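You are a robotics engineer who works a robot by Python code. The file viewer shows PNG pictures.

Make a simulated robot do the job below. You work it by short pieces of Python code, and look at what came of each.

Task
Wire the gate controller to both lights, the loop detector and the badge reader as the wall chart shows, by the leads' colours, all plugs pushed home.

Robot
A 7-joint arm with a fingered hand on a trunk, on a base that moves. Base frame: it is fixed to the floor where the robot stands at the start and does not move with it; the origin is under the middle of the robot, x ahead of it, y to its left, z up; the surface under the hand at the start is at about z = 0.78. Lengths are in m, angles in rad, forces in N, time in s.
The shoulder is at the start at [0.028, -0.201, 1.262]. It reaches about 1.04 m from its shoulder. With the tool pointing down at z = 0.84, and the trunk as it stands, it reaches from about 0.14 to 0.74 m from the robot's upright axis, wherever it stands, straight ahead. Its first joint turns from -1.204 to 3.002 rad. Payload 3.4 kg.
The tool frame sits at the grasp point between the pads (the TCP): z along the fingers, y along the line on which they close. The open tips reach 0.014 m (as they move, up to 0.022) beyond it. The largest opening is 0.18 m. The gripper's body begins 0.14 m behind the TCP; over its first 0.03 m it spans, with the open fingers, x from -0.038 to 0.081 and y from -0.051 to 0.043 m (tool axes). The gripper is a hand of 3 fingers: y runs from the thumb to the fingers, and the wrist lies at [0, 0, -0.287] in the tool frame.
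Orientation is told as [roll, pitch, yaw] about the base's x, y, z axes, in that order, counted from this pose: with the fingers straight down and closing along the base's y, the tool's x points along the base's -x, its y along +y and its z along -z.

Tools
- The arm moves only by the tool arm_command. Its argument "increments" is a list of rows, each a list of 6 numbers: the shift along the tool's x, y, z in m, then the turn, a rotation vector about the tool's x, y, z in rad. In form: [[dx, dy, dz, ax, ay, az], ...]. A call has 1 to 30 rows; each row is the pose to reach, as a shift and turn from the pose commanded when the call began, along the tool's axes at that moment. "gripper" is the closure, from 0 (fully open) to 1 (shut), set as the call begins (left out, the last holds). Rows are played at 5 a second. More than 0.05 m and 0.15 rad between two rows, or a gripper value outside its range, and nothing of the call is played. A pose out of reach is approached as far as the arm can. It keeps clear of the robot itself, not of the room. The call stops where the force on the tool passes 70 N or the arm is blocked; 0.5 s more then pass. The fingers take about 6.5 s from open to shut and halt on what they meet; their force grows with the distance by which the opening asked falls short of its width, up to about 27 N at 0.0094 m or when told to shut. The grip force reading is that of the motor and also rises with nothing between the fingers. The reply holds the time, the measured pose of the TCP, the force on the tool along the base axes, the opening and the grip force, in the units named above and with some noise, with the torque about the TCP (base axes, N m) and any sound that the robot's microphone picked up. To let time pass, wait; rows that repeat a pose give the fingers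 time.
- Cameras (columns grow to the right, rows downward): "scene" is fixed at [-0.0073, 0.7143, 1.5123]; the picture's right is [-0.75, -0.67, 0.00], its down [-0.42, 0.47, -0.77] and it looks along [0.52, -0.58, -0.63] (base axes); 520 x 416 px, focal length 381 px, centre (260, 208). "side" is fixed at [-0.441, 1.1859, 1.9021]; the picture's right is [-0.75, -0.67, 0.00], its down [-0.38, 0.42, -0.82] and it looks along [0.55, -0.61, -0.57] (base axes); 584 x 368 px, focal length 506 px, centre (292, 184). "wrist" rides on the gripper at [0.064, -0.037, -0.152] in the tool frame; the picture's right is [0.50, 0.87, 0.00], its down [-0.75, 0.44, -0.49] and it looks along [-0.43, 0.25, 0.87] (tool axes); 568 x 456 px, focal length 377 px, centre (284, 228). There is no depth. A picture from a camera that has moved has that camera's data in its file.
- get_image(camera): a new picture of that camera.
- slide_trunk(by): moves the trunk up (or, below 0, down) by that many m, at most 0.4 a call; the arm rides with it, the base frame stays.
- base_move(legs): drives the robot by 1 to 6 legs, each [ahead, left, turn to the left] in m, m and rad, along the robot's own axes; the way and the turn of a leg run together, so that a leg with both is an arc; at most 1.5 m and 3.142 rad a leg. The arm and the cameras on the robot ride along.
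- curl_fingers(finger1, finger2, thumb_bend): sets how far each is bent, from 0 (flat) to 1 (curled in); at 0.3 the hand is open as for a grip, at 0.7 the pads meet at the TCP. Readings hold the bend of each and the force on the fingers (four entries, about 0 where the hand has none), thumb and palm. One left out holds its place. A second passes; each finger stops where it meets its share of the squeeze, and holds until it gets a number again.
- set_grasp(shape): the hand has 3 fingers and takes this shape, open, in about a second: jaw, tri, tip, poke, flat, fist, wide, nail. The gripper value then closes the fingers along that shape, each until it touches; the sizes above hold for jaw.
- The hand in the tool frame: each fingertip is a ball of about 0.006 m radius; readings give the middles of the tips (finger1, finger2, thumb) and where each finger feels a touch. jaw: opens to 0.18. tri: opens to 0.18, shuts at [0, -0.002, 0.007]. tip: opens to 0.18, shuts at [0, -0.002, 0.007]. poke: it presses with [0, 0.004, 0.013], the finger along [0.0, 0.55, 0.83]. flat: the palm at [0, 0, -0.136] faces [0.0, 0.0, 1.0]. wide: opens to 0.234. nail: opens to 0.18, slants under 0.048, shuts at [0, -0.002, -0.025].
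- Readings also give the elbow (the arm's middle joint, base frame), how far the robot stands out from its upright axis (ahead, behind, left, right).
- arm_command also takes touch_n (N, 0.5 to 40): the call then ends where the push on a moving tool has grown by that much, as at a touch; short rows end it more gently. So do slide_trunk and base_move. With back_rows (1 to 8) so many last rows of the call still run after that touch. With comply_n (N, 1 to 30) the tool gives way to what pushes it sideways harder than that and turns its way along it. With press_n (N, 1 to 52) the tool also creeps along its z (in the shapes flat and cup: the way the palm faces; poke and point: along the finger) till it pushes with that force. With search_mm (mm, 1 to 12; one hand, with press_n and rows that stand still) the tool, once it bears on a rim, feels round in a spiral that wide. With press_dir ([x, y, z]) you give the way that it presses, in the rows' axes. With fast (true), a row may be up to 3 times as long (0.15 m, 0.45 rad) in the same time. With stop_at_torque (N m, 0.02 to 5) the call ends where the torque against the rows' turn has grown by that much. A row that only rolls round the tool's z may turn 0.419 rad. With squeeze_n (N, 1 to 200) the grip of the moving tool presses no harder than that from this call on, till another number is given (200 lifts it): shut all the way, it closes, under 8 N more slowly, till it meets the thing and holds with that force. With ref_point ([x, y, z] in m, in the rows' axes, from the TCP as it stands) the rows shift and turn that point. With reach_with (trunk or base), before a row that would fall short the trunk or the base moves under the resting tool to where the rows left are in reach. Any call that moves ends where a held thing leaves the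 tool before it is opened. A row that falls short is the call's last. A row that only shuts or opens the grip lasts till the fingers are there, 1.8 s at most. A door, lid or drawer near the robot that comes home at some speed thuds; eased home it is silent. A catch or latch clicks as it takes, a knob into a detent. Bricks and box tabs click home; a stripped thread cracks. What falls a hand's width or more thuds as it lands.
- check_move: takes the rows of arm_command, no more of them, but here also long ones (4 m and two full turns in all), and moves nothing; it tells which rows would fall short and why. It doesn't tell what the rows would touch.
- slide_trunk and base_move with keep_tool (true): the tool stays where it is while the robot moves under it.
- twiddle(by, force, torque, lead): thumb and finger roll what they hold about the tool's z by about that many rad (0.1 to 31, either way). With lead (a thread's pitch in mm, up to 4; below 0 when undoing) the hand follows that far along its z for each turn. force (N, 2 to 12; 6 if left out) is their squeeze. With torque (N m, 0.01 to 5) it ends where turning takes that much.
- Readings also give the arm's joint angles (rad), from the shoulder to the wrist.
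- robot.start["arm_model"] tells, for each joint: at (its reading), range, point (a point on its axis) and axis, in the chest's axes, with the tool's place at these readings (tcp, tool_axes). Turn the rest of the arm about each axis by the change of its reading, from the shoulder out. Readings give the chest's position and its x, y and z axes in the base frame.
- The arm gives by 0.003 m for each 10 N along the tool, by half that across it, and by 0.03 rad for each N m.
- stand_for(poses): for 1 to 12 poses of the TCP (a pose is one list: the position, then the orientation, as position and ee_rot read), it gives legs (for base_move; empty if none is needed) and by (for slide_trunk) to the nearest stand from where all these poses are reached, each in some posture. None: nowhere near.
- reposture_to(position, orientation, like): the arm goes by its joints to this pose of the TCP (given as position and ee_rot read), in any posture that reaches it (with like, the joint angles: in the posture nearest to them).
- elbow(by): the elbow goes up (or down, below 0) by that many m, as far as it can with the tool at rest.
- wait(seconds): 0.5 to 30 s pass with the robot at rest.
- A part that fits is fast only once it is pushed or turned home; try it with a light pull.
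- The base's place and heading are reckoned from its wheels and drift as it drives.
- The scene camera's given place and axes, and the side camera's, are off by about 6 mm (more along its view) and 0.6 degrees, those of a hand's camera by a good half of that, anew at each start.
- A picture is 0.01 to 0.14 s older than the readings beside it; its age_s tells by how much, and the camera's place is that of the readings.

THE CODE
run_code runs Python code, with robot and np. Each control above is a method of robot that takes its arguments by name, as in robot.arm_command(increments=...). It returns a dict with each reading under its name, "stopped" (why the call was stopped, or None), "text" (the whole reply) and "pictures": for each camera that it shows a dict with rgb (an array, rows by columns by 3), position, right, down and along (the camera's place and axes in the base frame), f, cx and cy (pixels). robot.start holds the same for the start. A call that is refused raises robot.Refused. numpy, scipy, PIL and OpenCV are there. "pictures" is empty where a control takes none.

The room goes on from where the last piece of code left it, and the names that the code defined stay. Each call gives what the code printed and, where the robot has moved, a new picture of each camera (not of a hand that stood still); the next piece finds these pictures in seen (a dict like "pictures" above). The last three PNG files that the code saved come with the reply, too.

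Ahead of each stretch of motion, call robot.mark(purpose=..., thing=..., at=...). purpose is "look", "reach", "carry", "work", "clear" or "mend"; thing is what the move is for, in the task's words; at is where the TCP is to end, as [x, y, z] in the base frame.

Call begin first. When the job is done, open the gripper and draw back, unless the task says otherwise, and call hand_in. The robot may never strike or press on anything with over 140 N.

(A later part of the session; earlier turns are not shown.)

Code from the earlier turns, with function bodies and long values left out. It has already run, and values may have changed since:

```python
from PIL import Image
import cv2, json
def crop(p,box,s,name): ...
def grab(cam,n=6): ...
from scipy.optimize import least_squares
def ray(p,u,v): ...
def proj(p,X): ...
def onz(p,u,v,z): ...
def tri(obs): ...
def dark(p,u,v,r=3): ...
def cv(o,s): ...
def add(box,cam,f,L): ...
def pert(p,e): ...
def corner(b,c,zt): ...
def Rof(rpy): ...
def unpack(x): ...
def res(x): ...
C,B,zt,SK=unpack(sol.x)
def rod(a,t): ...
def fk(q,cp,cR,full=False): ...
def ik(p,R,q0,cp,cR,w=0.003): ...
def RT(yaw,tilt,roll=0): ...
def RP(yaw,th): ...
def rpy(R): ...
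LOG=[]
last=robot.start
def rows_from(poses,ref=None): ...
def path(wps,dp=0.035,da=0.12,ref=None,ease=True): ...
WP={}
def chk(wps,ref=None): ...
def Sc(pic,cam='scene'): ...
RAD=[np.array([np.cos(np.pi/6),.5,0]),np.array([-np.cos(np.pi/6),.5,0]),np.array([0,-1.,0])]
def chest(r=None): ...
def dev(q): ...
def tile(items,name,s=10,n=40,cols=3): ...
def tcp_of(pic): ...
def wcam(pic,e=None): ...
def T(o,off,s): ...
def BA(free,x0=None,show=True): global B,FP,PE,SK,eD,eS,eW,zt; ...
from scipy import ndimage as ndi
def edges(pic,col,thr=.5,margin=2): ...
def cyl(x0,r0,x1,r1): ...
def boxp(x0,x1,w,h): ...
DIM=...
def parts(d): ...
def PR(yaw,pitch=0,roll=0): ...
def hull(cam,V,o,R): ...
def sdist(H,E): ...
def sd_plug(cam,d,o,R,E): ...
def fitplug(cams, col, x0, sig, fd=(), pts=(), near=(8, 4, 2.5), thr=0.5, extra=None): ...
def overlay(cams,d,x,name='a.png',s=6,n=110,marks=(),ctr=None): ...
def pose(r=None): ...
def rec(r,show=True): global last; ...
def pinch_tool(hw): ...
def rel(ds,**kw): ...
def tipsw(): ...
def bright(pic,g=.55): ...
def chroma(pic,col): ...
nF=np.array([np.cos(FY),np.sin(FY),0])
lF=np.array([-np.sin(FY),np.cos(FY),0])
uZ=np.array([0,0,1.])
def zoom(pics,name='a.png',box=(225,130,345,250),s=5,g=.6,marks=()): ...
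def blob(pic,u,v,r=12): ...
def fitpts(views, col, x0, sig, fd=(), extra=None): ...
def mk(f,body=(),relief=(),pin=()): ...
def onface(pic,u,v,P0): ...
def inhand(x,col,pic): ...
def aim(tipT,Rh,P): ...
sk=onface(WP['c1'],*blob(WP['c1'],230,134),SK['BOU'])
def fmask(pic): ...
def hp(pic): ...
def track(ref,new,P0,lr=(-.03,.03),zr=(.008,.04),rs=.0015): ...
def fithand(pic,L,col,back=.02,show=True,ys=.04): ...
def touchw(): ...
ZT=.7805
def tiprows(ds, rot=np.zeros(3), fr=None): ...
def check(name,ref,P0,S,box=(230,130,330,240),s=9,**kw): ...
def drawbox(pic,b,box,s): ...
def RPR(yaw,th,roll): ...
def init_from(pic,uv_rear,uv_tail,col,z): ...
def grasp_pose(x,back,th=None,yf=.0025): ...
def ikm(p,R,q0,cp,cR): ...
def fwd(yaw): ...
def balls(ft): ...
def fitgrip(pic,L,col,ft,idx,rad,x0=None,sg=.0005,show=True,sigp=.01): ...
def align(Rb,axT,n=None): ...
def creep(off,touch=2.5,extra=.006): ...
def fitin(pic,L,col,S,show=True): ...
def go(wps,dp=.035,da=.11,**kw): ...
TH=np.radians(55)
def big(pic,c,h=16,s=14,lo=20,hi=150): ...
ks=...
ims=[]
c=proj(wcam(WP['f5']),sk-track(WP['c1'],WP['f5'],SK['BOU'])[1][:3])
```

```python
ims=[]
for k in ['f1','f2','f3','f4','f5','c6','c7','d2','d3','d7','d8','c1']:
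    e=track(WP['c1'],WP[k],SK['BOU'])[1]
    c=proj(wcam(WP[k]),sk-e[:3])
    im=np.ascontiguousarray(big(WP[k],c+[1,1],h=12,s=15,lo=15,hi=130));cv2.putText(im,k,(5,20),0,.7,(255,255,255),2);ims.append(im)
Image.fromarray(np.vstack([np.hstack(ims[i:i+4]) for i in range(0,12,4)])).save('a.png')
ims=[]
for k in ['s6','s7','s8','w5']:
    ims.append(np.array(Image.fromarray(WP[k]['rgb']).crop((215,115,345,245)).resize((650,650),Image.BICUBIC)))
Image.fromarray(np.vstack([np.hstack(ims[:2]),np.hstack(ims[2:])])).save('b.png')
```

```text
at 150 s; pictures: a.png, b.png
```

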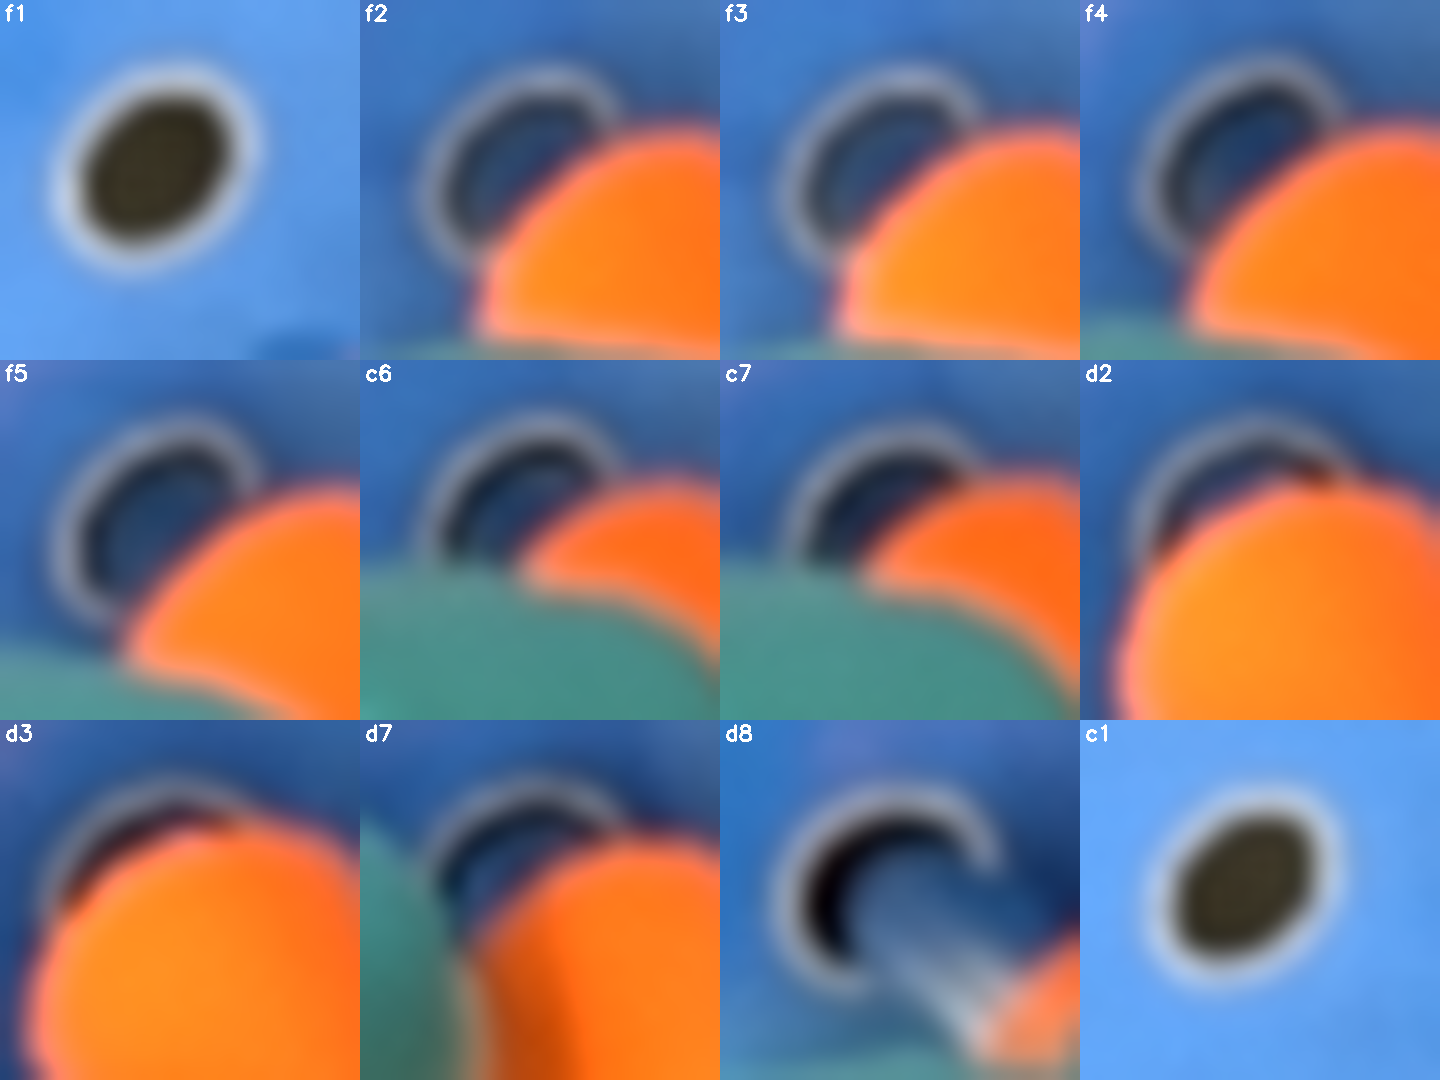

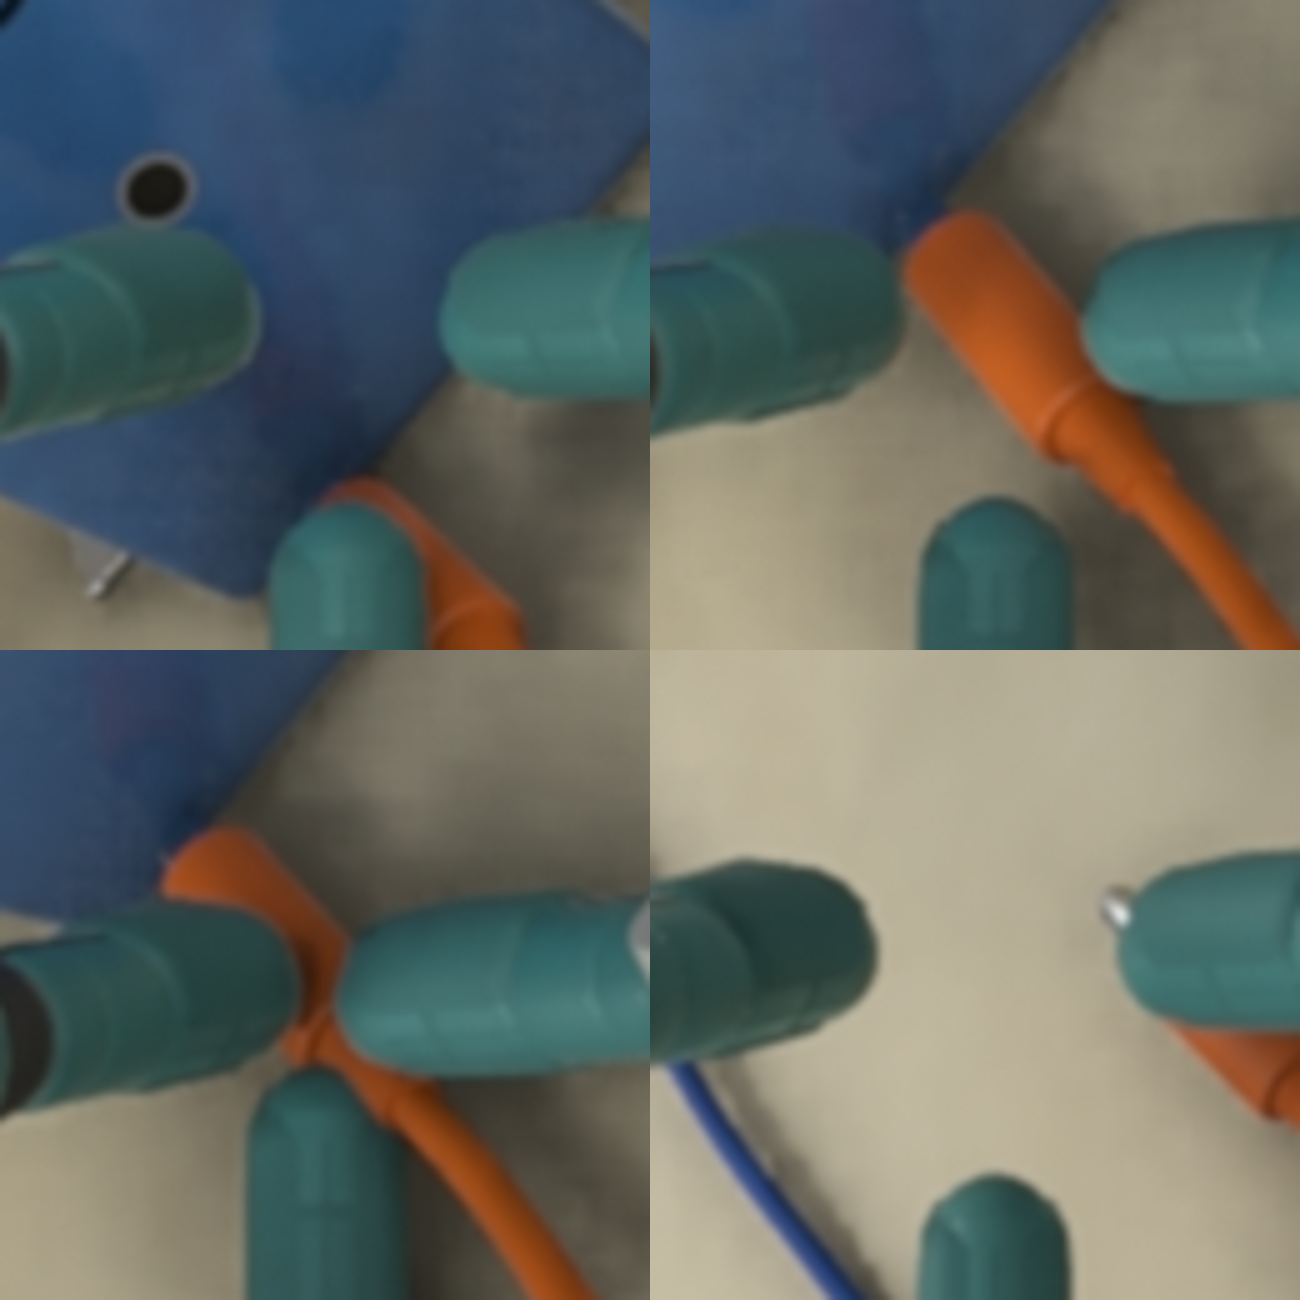

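```python
def lum(pic):
    a=pic['f32'] if 'f32' in pic else pic['rgb'].astype(np.float32);return a@np.array([.299,.587,.114])
def ringfit(k,pin=True,fix=None,S0=None):
    pic=WP[k];c=wcam(pic);S=sk-track(WP['c1'],pic,SK['BOU'])[1][:3] if S0 is None else S0;u0=proj(c,S)
    A=np.c_[proj(c,S+lF*.001)-u0,proj(c,S+uZ*.001)-u0];Ai=np.linalg.inv(A);bk=Ai@(proj(c,S-nF*.001)-u0);bk/=np.linalg.norm(bk)
    h=13;ss=4;ui,vi=int(u0[0]),int(u0[1]);I=lum(pic)[vi-h:vi+h,ui-h:ui+h];rgb=pic['rgb'][vi-h:vi+h,ui-h:ui+h].astype(float)
    bad=(rgb[...,0]-rgb[...,2]>35)|((rgb[...,1]-rgb[...,0]>25)&(rgb[...,1]>rgb[...,2]-8));ok=~ndi.binary_dilation(bad,iterations=2)
    U,V=np.meshgrid(ui-h+(np.arange(2*h*ss)+.5)/ss,vi-h+(np.arange(2*h*ss)+.5)/ss);Q=np.stack([U-u0[0],V-u0[1]],-1)@Ai.T
    dn=lambda M:M.reshape(2*h,ss,2*h,ss).mean((1,3));ok&=dn(np.linalg.norm(Q,axis=-1))<5.8
    st=lambda d:1/(1+np.exp(np.clip(d/.06,-30,30)))
    def model(x):
        q=Q-x[:2];r=np.linalg.norm(q,axis=-1);ri,ro,sg,am=(x[2:6] if fix is None else fix)
        disc=st(r-ri);ring=st(r-ro)-disc;bg=1-disc-ring;Ms=[bg,bg*Q[...,0],bg*Q[...,1],ring,ring*Q[...,1],ring*Q[...,0],disc]
        if pin:
            w=q-x[6:8];t=np.clip(w@bk,0,None);P=st(np.linalg.norm(w-t[...,None]*bk,axis=-1)-x[8]);Ms=[m*(1-P) for m in Ms]+[P,P*Q[...,0]]
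        F=np.array([dn((1+am)*ndi.gaussian_filter(m,abs(sg)*ss,mode='nearest')-am*ndi.gaussian_filter(m,np.hypot(sg,1.3)*ss,mode='nearest'))[ok] for m in Ms]).T
        co=np.linalg.lstsq(F,I[ok],rcond=None)[0];return F@co-I[ok],co
    x0=np.array([0,0,3.2,4.1,.8,.3,0,0,2.75]);sg=np.array([1,1,.5,.3,.5,.5,1,1,.05])
    s=least_squares(lambda x:np.r_[model(x)[0]/2,(x-x0)/sg],x0,diff_step=None,x_scale=.1)
    print(k,np.round(s.x,2),'rms',np.std(model(s.x)[0]).round(1),np.round(model(s.x)[1]));return s.x
xr=ringfit('f1',False);ringfit('c1',False);ringfit('d1',False)
for k in ['f2','f3','f4','f5','c6','c7','d2','d7','d8']: ringfit(k,True,xr[2:6])
```

```text
f1 [0.05 0.1  2.99 4.11 0.84 0.53 0.   0.   2.75] rms 1.7 [ 81.   0.   0. 102.   1.  -0.  39.]
c1 [ 0.02 -0.01  2.94  4.1   0.86  0.68  0.    0.    2.75] rms 1.5 [ 86.  -0.   0. 103.   0.  -0.  41.]
d1 [-0.05  0.1   2.94  4.08  0.84  0.35  0.    0.    2.75] rms 2.2 [71. -0.  1. 94.  2. -1. 22.]
f2 [ 0.09 -0.02  3.2   4.1   0.8   0.3   0.04 -0.11  2.79] rms 1.7 [58. -0.  1. 73.  2. -1. 14. 47.  1.]
f3 [ 0.09 -0.02  3.2   4.1   0.8   0.3   0.05 -0.11  2.8 ] rms 1.7 [61. -0.  1. 77.  2. -1. 14. 49.  1.]
f4 [ 0.08 -0.09  3.2   4.1   0.8   0.3   0.11 -0.31  2.77] rms 1.5 [55. -1.  1. 67.  4. -2. 21. 44.  2.]
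f5 [ 0.07 -0.12  3.2   4.1   0.8   0.3   0.06 -0.34  2.72] rms 1.7 [54. -0.  1. 71.  4. -1. 19. 44.  1.]
c6 [ 0.03 -0.    3.2   4.1   0.8   0.3   0.39 -0.66  2.88] rms 3.1 [58.  0.  0. 65.  3. -2. 26. 46.  3.]
c7 [ 0.01  0.06  3.2   4.1   0.8   0.3   2.19 -1.08  2.74] rms 2.1 [54. -0.  0. 65.  3. -1. 35. 26. 19.]
d2 [-0.07  0.02  3.2   4.1   0.8   0.3  -0.06 -0.21  2.75] rms 1.4 [50. -0.  1. 63.  4.  0. 15. 53.  3.]
d7 [ 0.04  0.09  3.2   4.1   0.8   0.3   0.18 -0.47  2.84] rms 2.4 [51.  1.  1. 62.  2. -0. 17. 44.  2.]
d8 [ 0.03  0.08  3.2   4.1   0.8   0.3  -0.36 -1.6   2.41] rms 4.8 [56.  1.  2. 79.  2. -0. 27. 60.  7.]
at 150 s; pictures: none, as the robot has not moved
```

```python
LG={round(r['t'],1):r for r in LOG if 't' in r}
tk=dict(c6=60.1,c7=62.2,c8=63.4,c9=64.3,c10=65.6,c11=67.4,c12=69.9,d2=125.0,d3=126.5,f3=147.9,f4=149.2,f5=150.3)
def gapof(pic,ft,S,col='o',ref='c1',P0=None,dz=.0008,r=None,**kw):
    pt,e,_=track(WP[ref],pic,SK['BOU'] if P0 is None else P0,**kw);p,R=tcp_of(pic);c=wcam(pic);S=S-e[:3]
    b=balls(ft);mid=p+R@(b[0]+b[1])/2-uZ*dz;ax=(S-mid)/np.linalg.norm(S-mid)
    u0=proj(c,S);dr=proj(c,S-ax*.01)-u0;dr/=np.linalg.norm(dr);ts=np.arange(-8,60,.05);U=u0+ts[:,None]*dr
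    a=pic['f32'];v=ndi.map_coordinates(a[...,0]-a[...,2],[U[:,1]-.5,U[:,0]-.5],order=1);t=ts[np.argmax(v>(v[:40].mean()+v.max())/2)]
    l=np.cross(uZ,ax);l/=np.linalg.norm(l);up=np.cross(ax,l);an=np.linspace(0,6.283,72)[:,None];C=(r or DIM[col]['r'])*(np.cos(an)*l+np.sin(an)*up)
    gs=np.arange(-.002,.035,.0001);tt=[((proj(c,S-ax*g+C)-u0)@dr).min() for g in gs];g=np.interp(t,tt,gs)
    return dict(gap=round(g*1e3,1),pitch_up=round(float(ax[2]),3),yaw=round(float(ax@lF),3),fing=round(float(np.linalg.norm(S-mid))*1e3,1),t=round(t,2))
for k,t in tk.items(): print(k,LG[t].get('mean force'),gapof(WP[k],LG[t]['fingertips'],sk))
```

```text
c6 None {'gap': np.float64(8.9), 'pitch_up': 0.01, 'yaw': -0.006, 'fing': 35.4, 't': np.float64(1.95)}
c7 None {'gap': np.float64(6.7), 'pitch_up': 0.071, 'yaw': -0.04, 'fing': 33.3, 't': np.float64(0.4)}
c8 [-6.89, -0.25, -0.15] {'gap': np.float64(21.8), 'pitch_up': 0.061, 'yaw': -0.01, 'fing': 32.2, 't': np.float64(22.5)}
c9 [-8.43, -0.19, 0.18] {'gap': np.float64(18.8), 'pitch_up': 0.07, 'yaw': -0.0, 'fing': 30.5, 't': np.float64(18.5)}
c10 [-6.97, -0.42, -0.54] {'gap': np.float64(18.6), 'pitch_up': -0.02, 'yaw': 0.017, 'fing': 30.2, 't': np.float64(17.8)}
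c11 [0.71, 0.28, -0.35] {'gap': np.float64(22.1), 'pitch_up': -0.016, 'yaw': 0.054, 'fing': 31.4, 't': np.float64(20.85)}
c12 [-6.21, -0.71, 0.33] {'gap': np.float64(19.0), 'pitch_up': 0.035, 'yaw': 0.005, 'fing': 30.1, 't': np.float64(19.25)}
d2 None {'gap': np.float64(5.8), 'pitch_up': 0.144, 'yaw': 0.033, 'fing': 26.6, 't': np.float64(-1.35)}
d3 [-10.65, -0.51, -0.13] {'gap': np.float64(3.6), 'pitch_up': 0.252, 'yaw': 0.019, 'fing': 23.9, 't': np.float64(-2.75)}
f3 None {'gap': np.float64(8.1), 'pitch_up': 0.026, 'yaw': 0.044, 'fing': 41.5, 't': np.float64(2.15)}
f4 [-10.78, -0.1, -0.96] {'gap': np.float64(6.7), 'pitch_up': 0.112, 'yaw': -0.036, 'fing': 37.9, 't': np.float64(2.6)}
f5 [-18.14, -0.66, -0.53] {'gap': np.float64(6.6), 'pitch_up': 0.144, 'yaw': -0.051, 'fing': 36.6, 't': np.float64(3.4)}
at 150 s; pictures: none, as the robot has not moved
```

```python
ds=[(uZ*.005-lF*.0016-nF*.001)*s for s in (.33,.67,1,1,1)]
rel(ds)
off=check('f6','c1',SK['BOU'],sk);print(gapof(WP['f6'],last['fingertips'],sk))
```

```text
TCP [0.687  0.3485 0.8344] [-0.9514  0.0044  1.5708] {'stopped': None, 't': 151.4, 'wrist_force': [-15.1, 0.2, -0.4], 'mean force': [-15.61, 0.08, -0.28], 'moment': [0.0, 0.16, -0.02], 'gripper_width': 0.0075, 'grasp_force': 8.6, 'bend': [0.68, 0.68, 0.67], 'finger forces': [9.7, 9.9, 0.0, 0.1, 0.0, 0.0], 'fingertips': [[0.0084, 0.0092, 0.0065], [-0.0068, 0.0085, 0.0059], [-0.0004, -0.0122, 0.0073]], 'touch': [[0.0048, 0.0088, 0.0089], [-0.0052, 0.008, 0.0085], None], 'joint angles': [1.991, 0.283, -1.855, 1.892, -2.417, 1.41, 1.785], 'elbow': [0.45, 0.0245, 1.1476]}
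tip-socket (in,left,up) if unslipped [ 0.0074 -0.0004  0.0049] e [-0.0004  0.001   0.0006  0.0004  0.0008 -0.0012] 0.24
{'gap': np.float64(4.8), 'pitch_up': 0.035, 'yaw': 0.006, 'fing': 36.0, 't': np.float64(-1.25)}
at 151 s; pictures: scene, wrist, side, a.png
```

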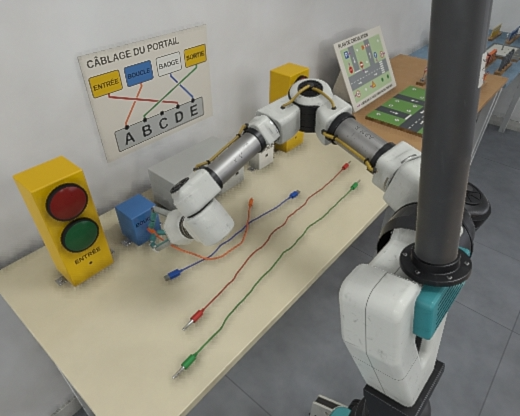

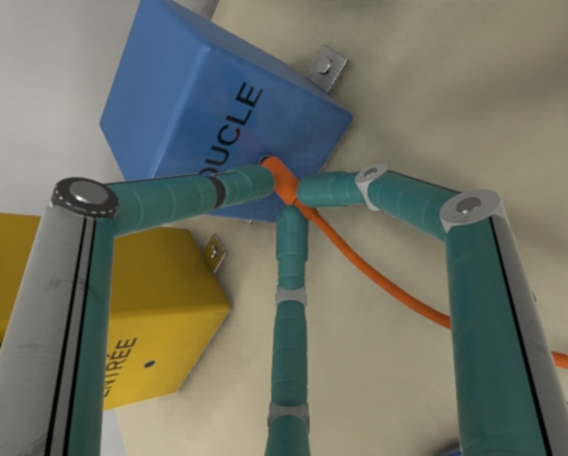

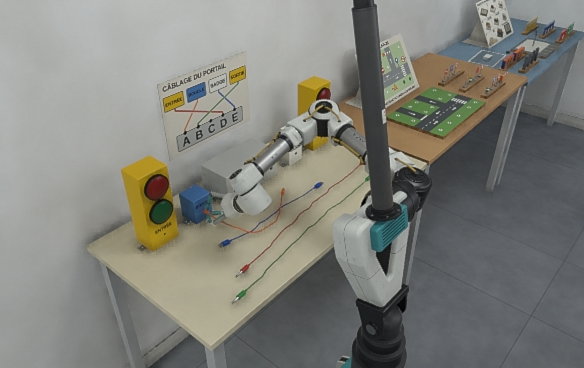

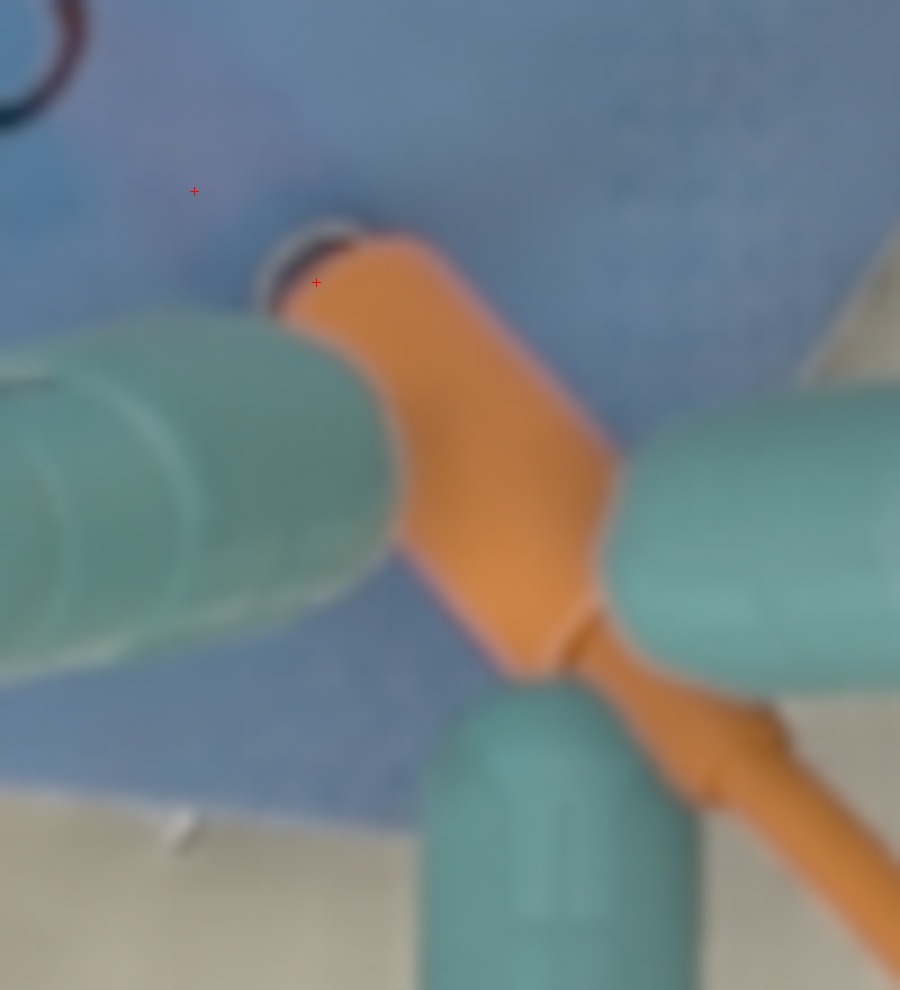

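```python
ds=[(uZ*.0012+nF*.006)*s for s in (.33,.67,1,1,1)]
rel(ds)
off=check('f7','c1',SK['BOU'],sk);print(gapof(WP['f7'],last['fingertips'],sk))
```

```text
TCP [0.691  0.348  0.8376] [-0.9504  0.0019  1.5702] {'stopped': None, 't': 152.5, 'wrist_force': [-18.6, -0.5, 1.2], 'mean force': [-17.77, -0.42, 1.12], 'moment': [-0.01, 0.16, 0.02], 'gripper_width': 0.0067, 'grasp_force': 12.3, 'bend': [0.68, 0.69, 0.67], 'finger forces': [12.0, 11.8, 0.0, 0.0, 0.0, 0.1], 'fingertips': [[0.0078, 0.0082, 0.006], [-0.0062, 0.0086, 0.005], [-0.0004, -0.0122, 0.0073]], 'touch': [[0.0051, 0.0085, 0.0093], [-0.0041, 0.007, 0.0089], None], 'joint angles': [1.991, 0.284, -1.854, 1.878, -2.414, 1.401, 1.773], 'elbow': [0.4563, 0.0229, 1.1486], 'heard': 'snap'}
tip-socket (in,left,up) if unslipped [ 0.0116 -0.001   0.007 ] e [-0.0001  0.0009 -0.0006 -0.0014  0.0001  0.0003] 0.23
{'gap': np.float64(2.1), 'pitch_up': -0.05, 'yaw': 0.026, 'fing': 32.1, 't': np.float64(-5.85)}
at 153 s; pictures: scene, wrist, side, a.png
```

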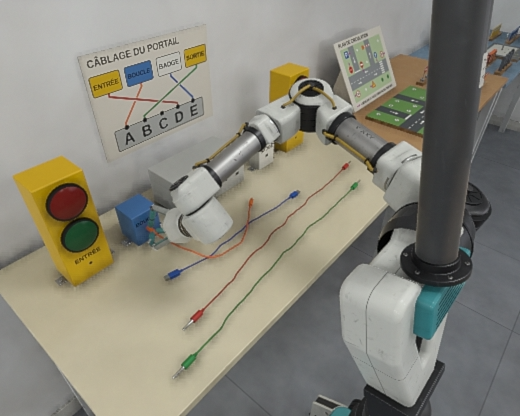

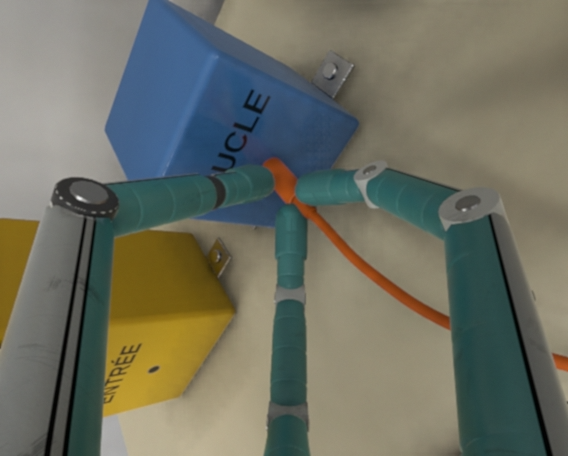

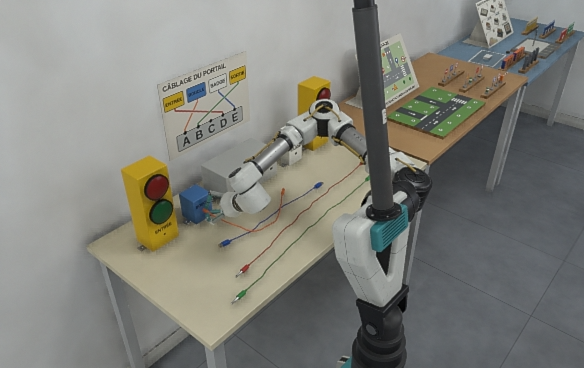

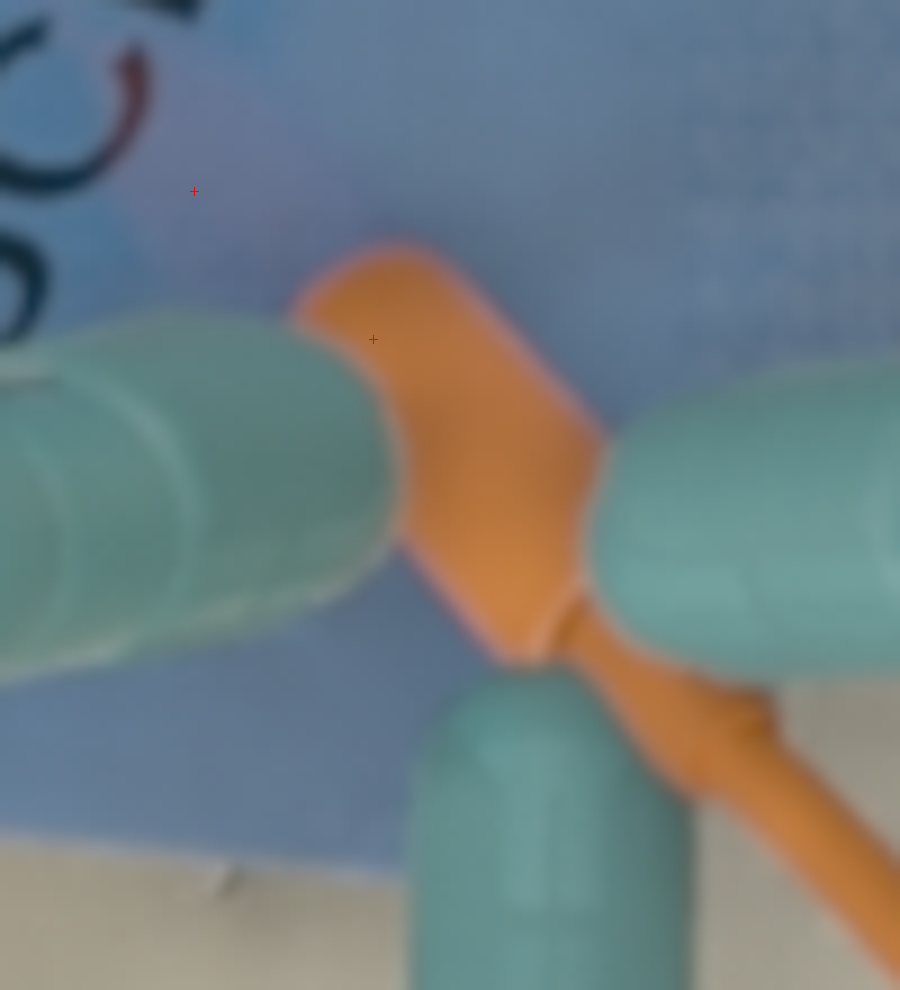

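```python
print(last['text'])
ds=[(-uZ*.0005+nF*.003)*s for s in (1,1,1)]
rel(ds)
off=check('f8','c1',SK['BOU'],sk);print(gapof(WP['f8'],last['fingertips'],sk))
```

```text
t: 152.5
position: [0.6912, 0.3482, 0.8369]
ee_rot: [-0.952, 0.005, 1.567]
wrist_force: [-18.6, -0.5, 1.2]
mean force: [-17.77, -0.42, 1.12]
moment: [-0.01, 0.16, 0.02]
gripper_width: 0.0067
grasp_force: 12.3
shape: fingers
bend: [0.68, 0.69, 0.67]
finger forces: [12.0, 11.8, 0.0, 0.0, 0.0, 0.1]
fingertips: [[0.0078, 0.0082, 0.006], [-0.0062, 0.0086, 0.005], [-0.0004, -0.0122, 0.0073]]
touch: [[0.0051, 0.0085, 0.0093], [-0.0041, 0.007, 0.0089], -]
joint angles: [1.991, 0.284, -1.854, 1.878, -2.414, 1.401, 1.773]
elbow: [0.4563, 0.0229, 1.1486]
joints allow a turn about the tool's z of: [1.745, -5.411]
trunk travel left (down, up): [-0.188, 0.354]
robot x, y, heading: [0.0004, 0.3029, 0.002]
stands out: [0.714, 0.26, 0.247, 0.349]
chest position: [0.0637, 0.2988, 1.082]
chest axes: [[0.9774, -0.0018, -0.2113], [0.0024, 1.0, 0.0025], [0.2113, -0.0029, 0.9774]]
heard: snap
TCP [0.6916 0.3484 0.8373] [-0.9472  0.0048  1.5689] {'stopped': None, 't': 153.2, 'wrist_force': [-22.6, -1.8, 2.9], 'mean force': [-21.92, -1.11, 2.22], 'moment': [-0.02, 0.28, -0.03], 'gripper_width': 0.0078, 'grasp_force': 14.1, 'bend': [0.68, 0.69, 0.67], 'finger forces': [14.4, 13.4, 0.0, 0.0, 0.0, 0.0], 'fingertips': [[0.0096, 0.0089, 0.0051], [-0.0066, 0.0081, 0.0054], [-0.0004, -0.0122, 0.0073]], 'touch': [[0.0058, 0.008, 0.0088], [-0.0046, 0.0072, 0.0096], None], 'joint angles': [1.991, 0.283, -1.852, 1.871, -2.409, 1.398, 1.768], 'elbow': [0.4544, 0.0215, 1.1484]}
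tip-socket (in,left,up) if unslipped [ 0.0123 -0.0006  0.0073] e [ 0.      0.0009  0.0002  0.0001 -0.0001 -0.0003] 0.24
{'gap': np.float64(2.2), 'pitch_up': -0.066, 'yaw': 0.034, 'fing': 31.7, 't': np.float64(-5.85)}
at 153 s; pictures: scene, wrist, side, a.png
```

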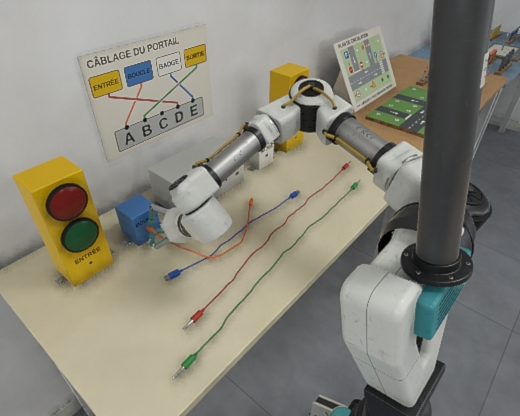

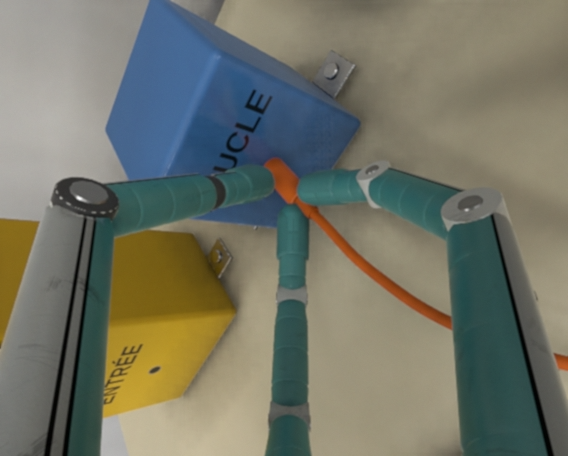

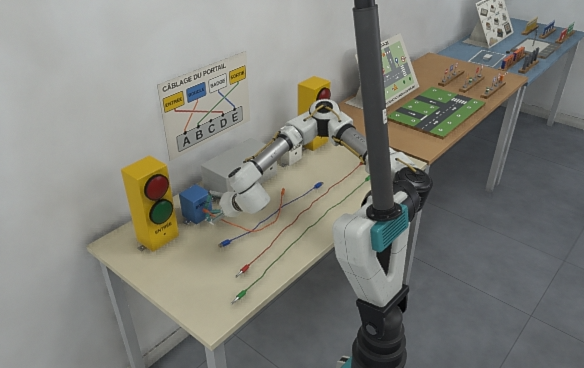

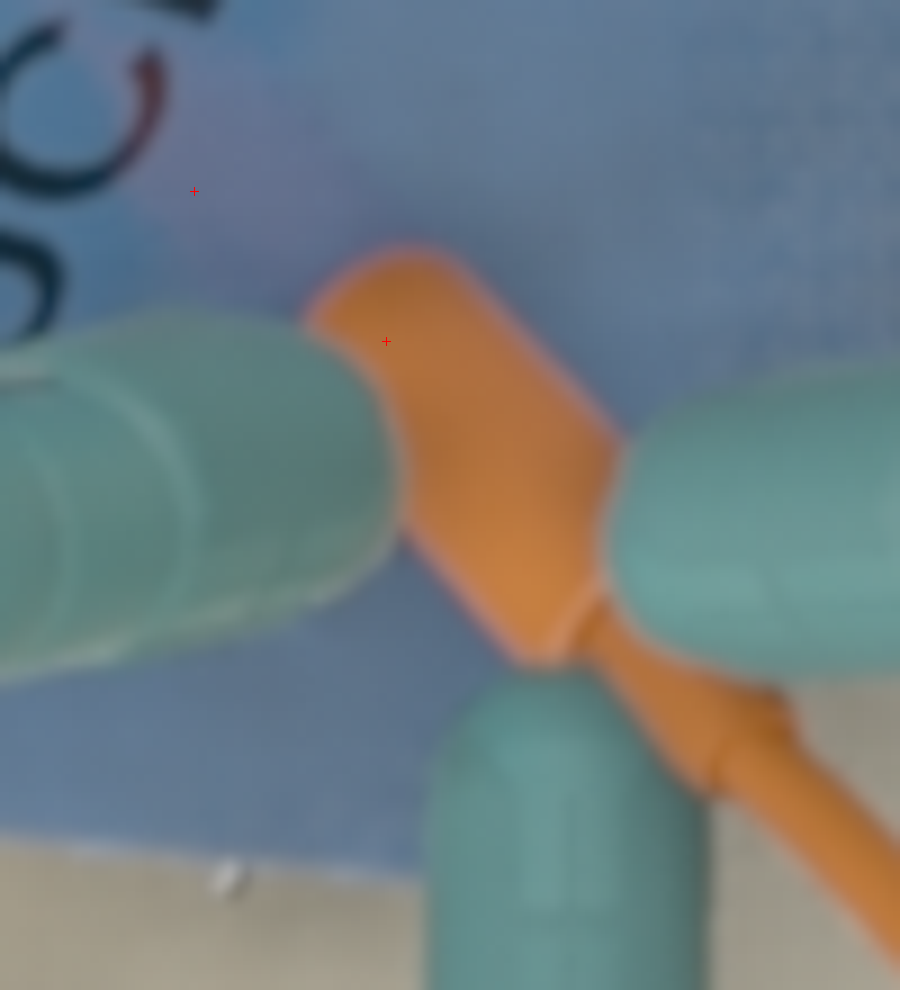

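```python
ds=[(-uZ*.0064-nF*.018)*s for s in (.25,.5,.75,1)]+[-uZ*.0064-nF*.021]*3
rel(ds)
off=check('f9','c1',SK['BOU'],sk);print(gapof(WP['f9'],last['fingertips'],sk))
```

```text
TCP [0.6837 0.3455 0.8305] [-0.964   0.0039  1.5639] {'stopped': None, 't': 154.7, 'wrist_force': [2.2, 0.5, 1.3], 'mean force': [3.11, 0.83, 0.76], 'moment': [-0.03, -0.03, 0.03], 'gripper_width': 0.0012, 'grasp_force': 4.4, 'bend': [0.7, 0.7, 0.67], 'finger forces': [3.9, 4.5, 0.0, 0.0, 0.0, 0.0], 'fingertips': [[0.0076, 0.0021, 0.0066], [-0.0068, 0.0027, 0.0069], [-0.0004, -0.0122, 0.0073]], 'touch': [[0.0034, 0.0022, 0.0065], [-0.0033, 0.0034, 0.0083], None], 'joint angles': [1.99, 0.279, -1.864, 1.915, -2.442, 1.433, 1.815], 'elbow': [0.4534, 0.027, 1.1442]}
tip-socket (in,left,up) if unslipped [ 0.0048 -0.0025  0.0013] e [ 0.0003  0.0021  0.0002  0.0003  0.0006 -0.0005] 0.21
{'gap': np.float64(2.0), 'pitch_up': 0.015, 'yaw': 0.05, 'fing': 34.4, 't': np.float64(-6.1)}
at 155 s; pictures: scene, wrist, side, a.png
```

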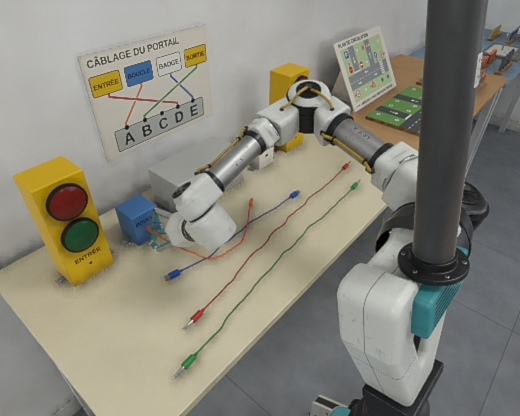

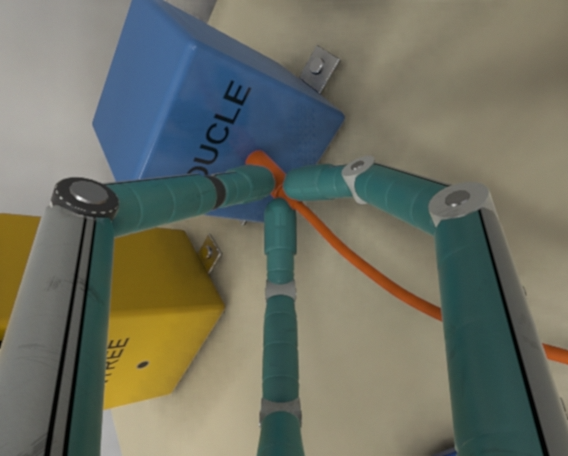

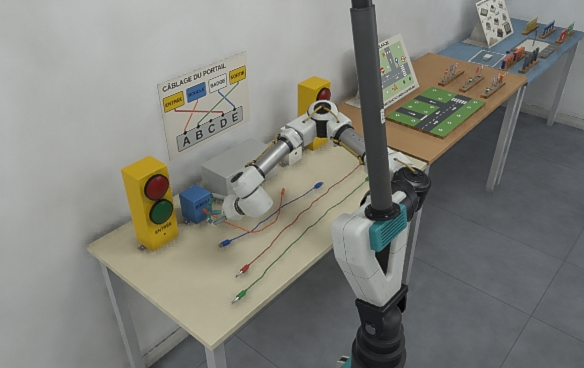

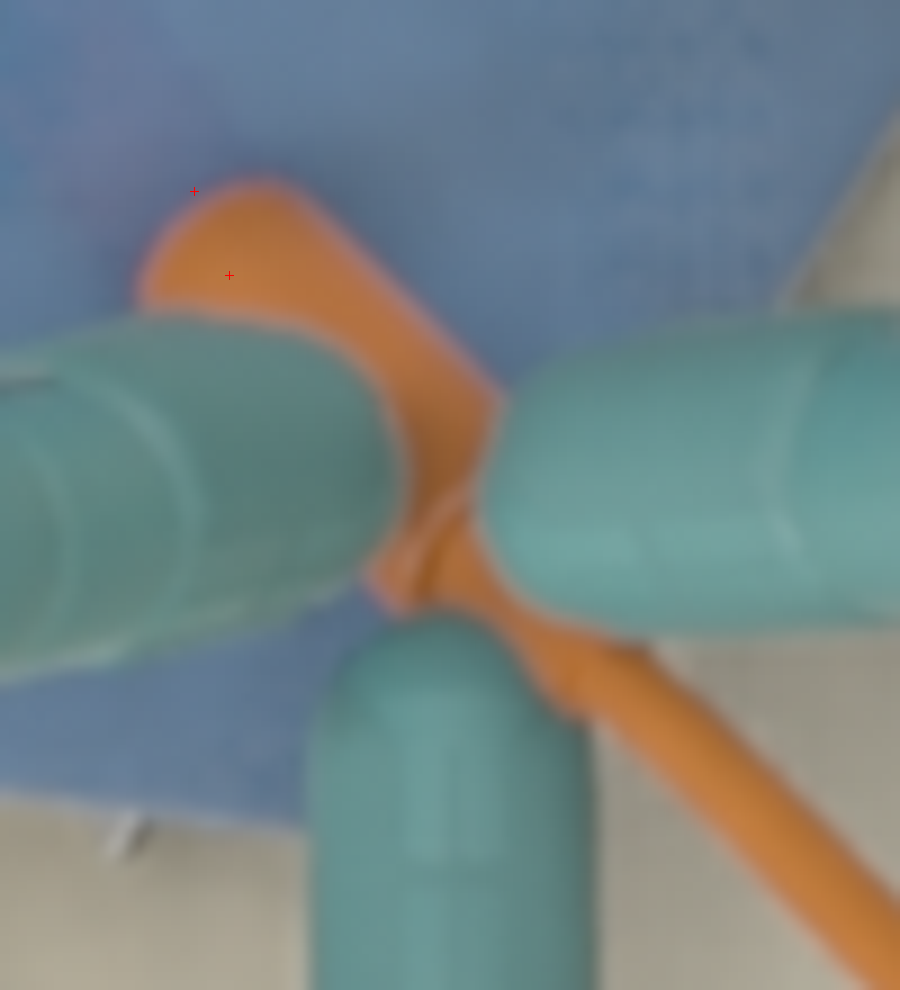

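```python
sc=grab('scene',10);sd=grab('side',10)
crop(sc,(200,170,320,290),8,'a.png');crop(sd,(230,160,340,260),8,'b.png')
```

```text
at 155 s; pictures: a.png, b.png
```

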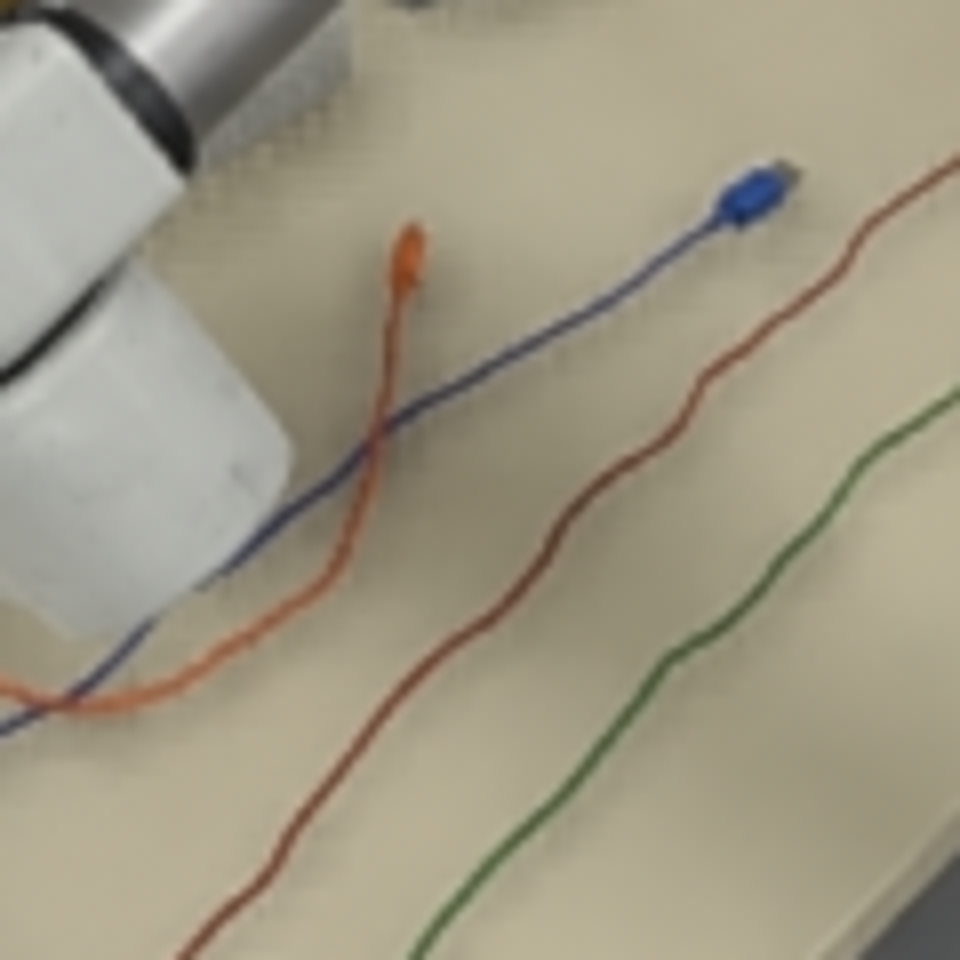

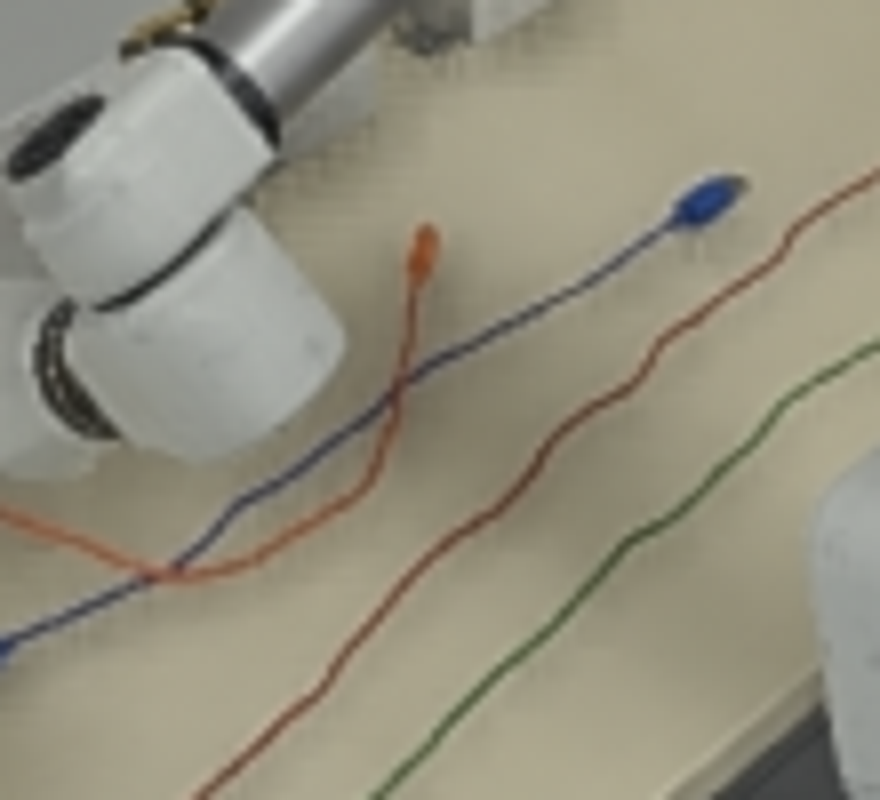

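```python
z=ZT+.006
a=onz(Sc(sc),200+408/8,170+259/8,z);b=onz(Sc(sc),200+394/8,170+325/8,z);a2=onz(Sc(sd,'side'),230+423/8,160+253/8,z);b2=onz(Sc(sd,'side'),230+413/8,160+310/8,z)
print(a,a2,np.arctan2(*(a-b)[1::-1]),np.arctan2(*(a2-b2)[1::-1]))
yw=-.95;x0=np.r_[a+.014*np.array([np.cos(yw),np.sin(yw),0]),yw,0,0]
x,_=fitplug([Sc(sc),Sc(sd,'side')],'o',x0,[.005,.005,.0003,.2,.01,.001],near=(3,2,1.5))
overlay([Sc(sc),Sc(sd,'side')],DIM['o'],x,s=14,n=40)
pg,Rg=grasp_pose(x,.033);print(pg,rpy(Rg))
p,R=pose()
W=[(p-R[:,2]*.035+uZ*.02,R),(np.array([.64,.2,.88]),RP(-.5,TH)),(pg-Rg[:,2]*.02+uZ*.025,Rg)]
chk(W+[(pg,Rg)])
cp,cR=chest();q=np.array(last['joint angles'])
for w in path(W+[(pg,Rg)],dp=.06,da=.2):
    q,e=ik(*w,q,cp,cR);print(np.round(q,2),round(e,4))
```

```text
[0.6211 0.0467 0.7865] [0.6208 0.0471 0.7865] -0.9580234703156978 -0.9333444031932993
fit [ 0.6278  0.0376  0.7865 -0.95   -0.0021 -0.    ] bias -0.43 {} n [24, 18] rms 0.22 sd [0.0008 0.0009 0.0003 0.0298 0.0099 0.001 ]
[0.6061 0.0673 0.7973] [-0.9599  0.      0.6208]
3 every row is in reach
fingertips at the last pose, as now bent (base frame): [[0.599, 0.06, 0.792], [0.612, 0.069, 0.792], [0.611, 0.058, 0.803]]
[ 2.04  0.31 -1.83  1.98 -2.39  1.47  1.82] 0.0
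[ 2.06  0.28 -1.8   1.99 -2.33  1.58  1.88] 0.0
[ 2.06  0.33 -1.81  2.   -2.28  1.7   1.96] 0.0
[ 2.07  0.41 -1.83  2.02 -2.25  1.78  2.03] 0.0
[ 2.06  0.46 -1.84  2.02 -2.21  1.87  2.12] 0.0
[ 2.02  0.51 -1.87  2.03 -2.19  1.95  2.24] 0.0
[ 1.99  0.52 -1.94  1.97 -2.18  1.96  2.33] 0.0
[ 1.95  0.52 -1.97  1.94 -2.23  1.92  2.34] 0.0
at 155 s; pictures: scene, wrist, side, a.png
```

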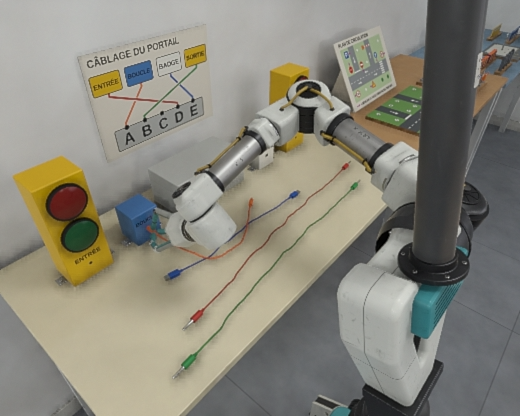

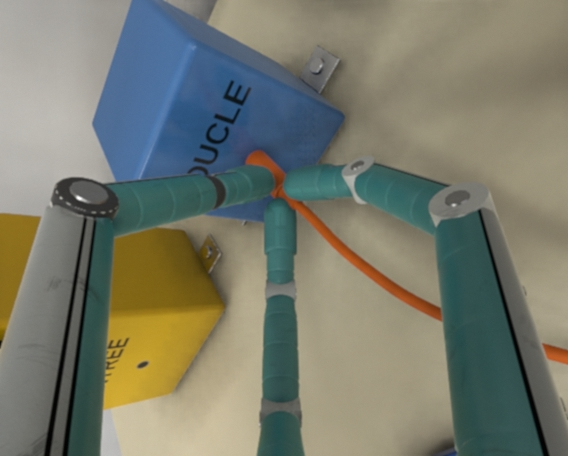

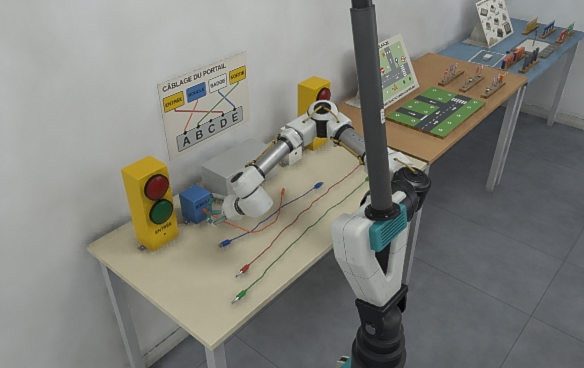

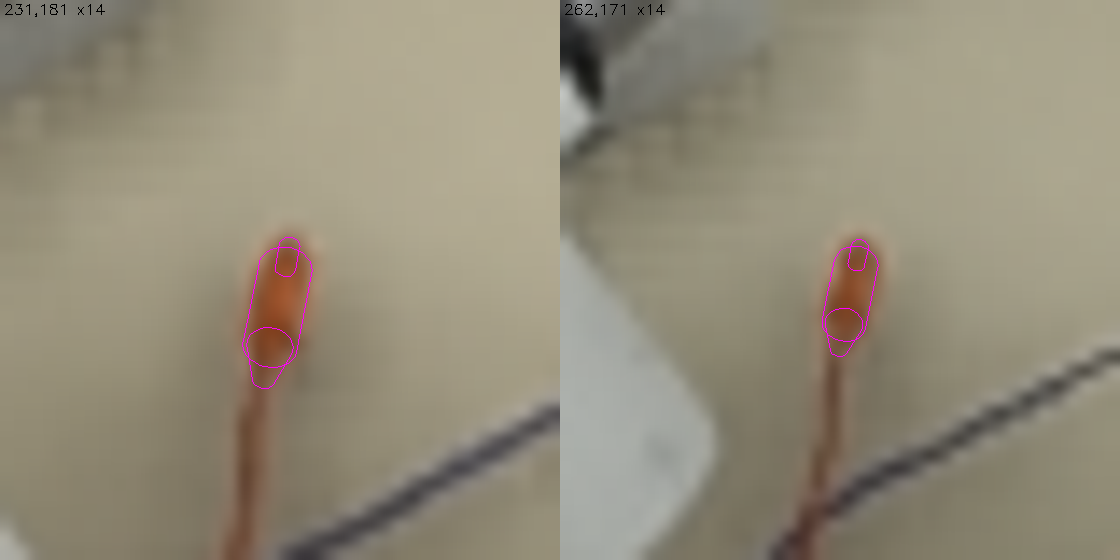

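```python
pic=WP['f3'];c=wcam(pic);p,R=tcp_of(pic);o=R.T@(c['position']-p)
def onfin(u,v,rad):
    n=np.cross([0,0,1],rad);d=R.T@ray(c,u,v);X=o-d*(o@n)/(d@n);return X
print(RAD)
for uv in [(297,183),(358,180),(455,215),(535,456)]:
    X=onfin(*uv,RAD[1]);print(np.round(X,4),round(np.hypot(*X[:2]),4),[round((RP(0,np.radians(t))@X)[2],4) for t in (45,50,55,60)],np.round(RP(0,TH)@X,4))
for uv in [(385,428),(480,372),(600,305),(300,500)]: print(onz(Sc(sc),200+uv[0]/8,170+uv[1]/8,ZT+.002))
```

```text
[array([0.866, 0.5  , 0.   ]), array([-0.866,  0.5  ,  0.   ]), array([ 0., -1.,  0.])]
[ 0.0614 -0.0354 -0.1515] 0.0708 [np.float64(0.1322), np.float64(0.1245), np.float64(0.1159), np.float64(0.1064)] [-0.1038 -0.0614  0.1159]
[ 0.0613 -0.0354 -0.1513] 0.0708 [np.float64(0.132), np.float64(0.1244), np.float64(0.1158), np.float64(0.1063)] [-0.1036 -0.0613  0.1158]
[ 0.0613 -0.0354 -0.1513] 0.0707 [np.float64(0.132), np.float64(0.1243), np.float64(0.1157), np.float64(0.1063)] [-0.1036 -0.0613  0.1157]
[ 0.0613 -0.0354 -0.1513] 0.0708 [np.float64(0.132), np.float64(0.1243), np.float64(0.1157), np.float64(0.1063)] [-0.1036 -0.0613  0.1157]
[0.5634 0.1219 0.7825]
[0.5586 0.0751 0.7825]
[0.5507 0.0148 0.7825]
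[0.5596 0.1703 0.7825]
at 155 s; pictures: none, as the robot has not moved
```

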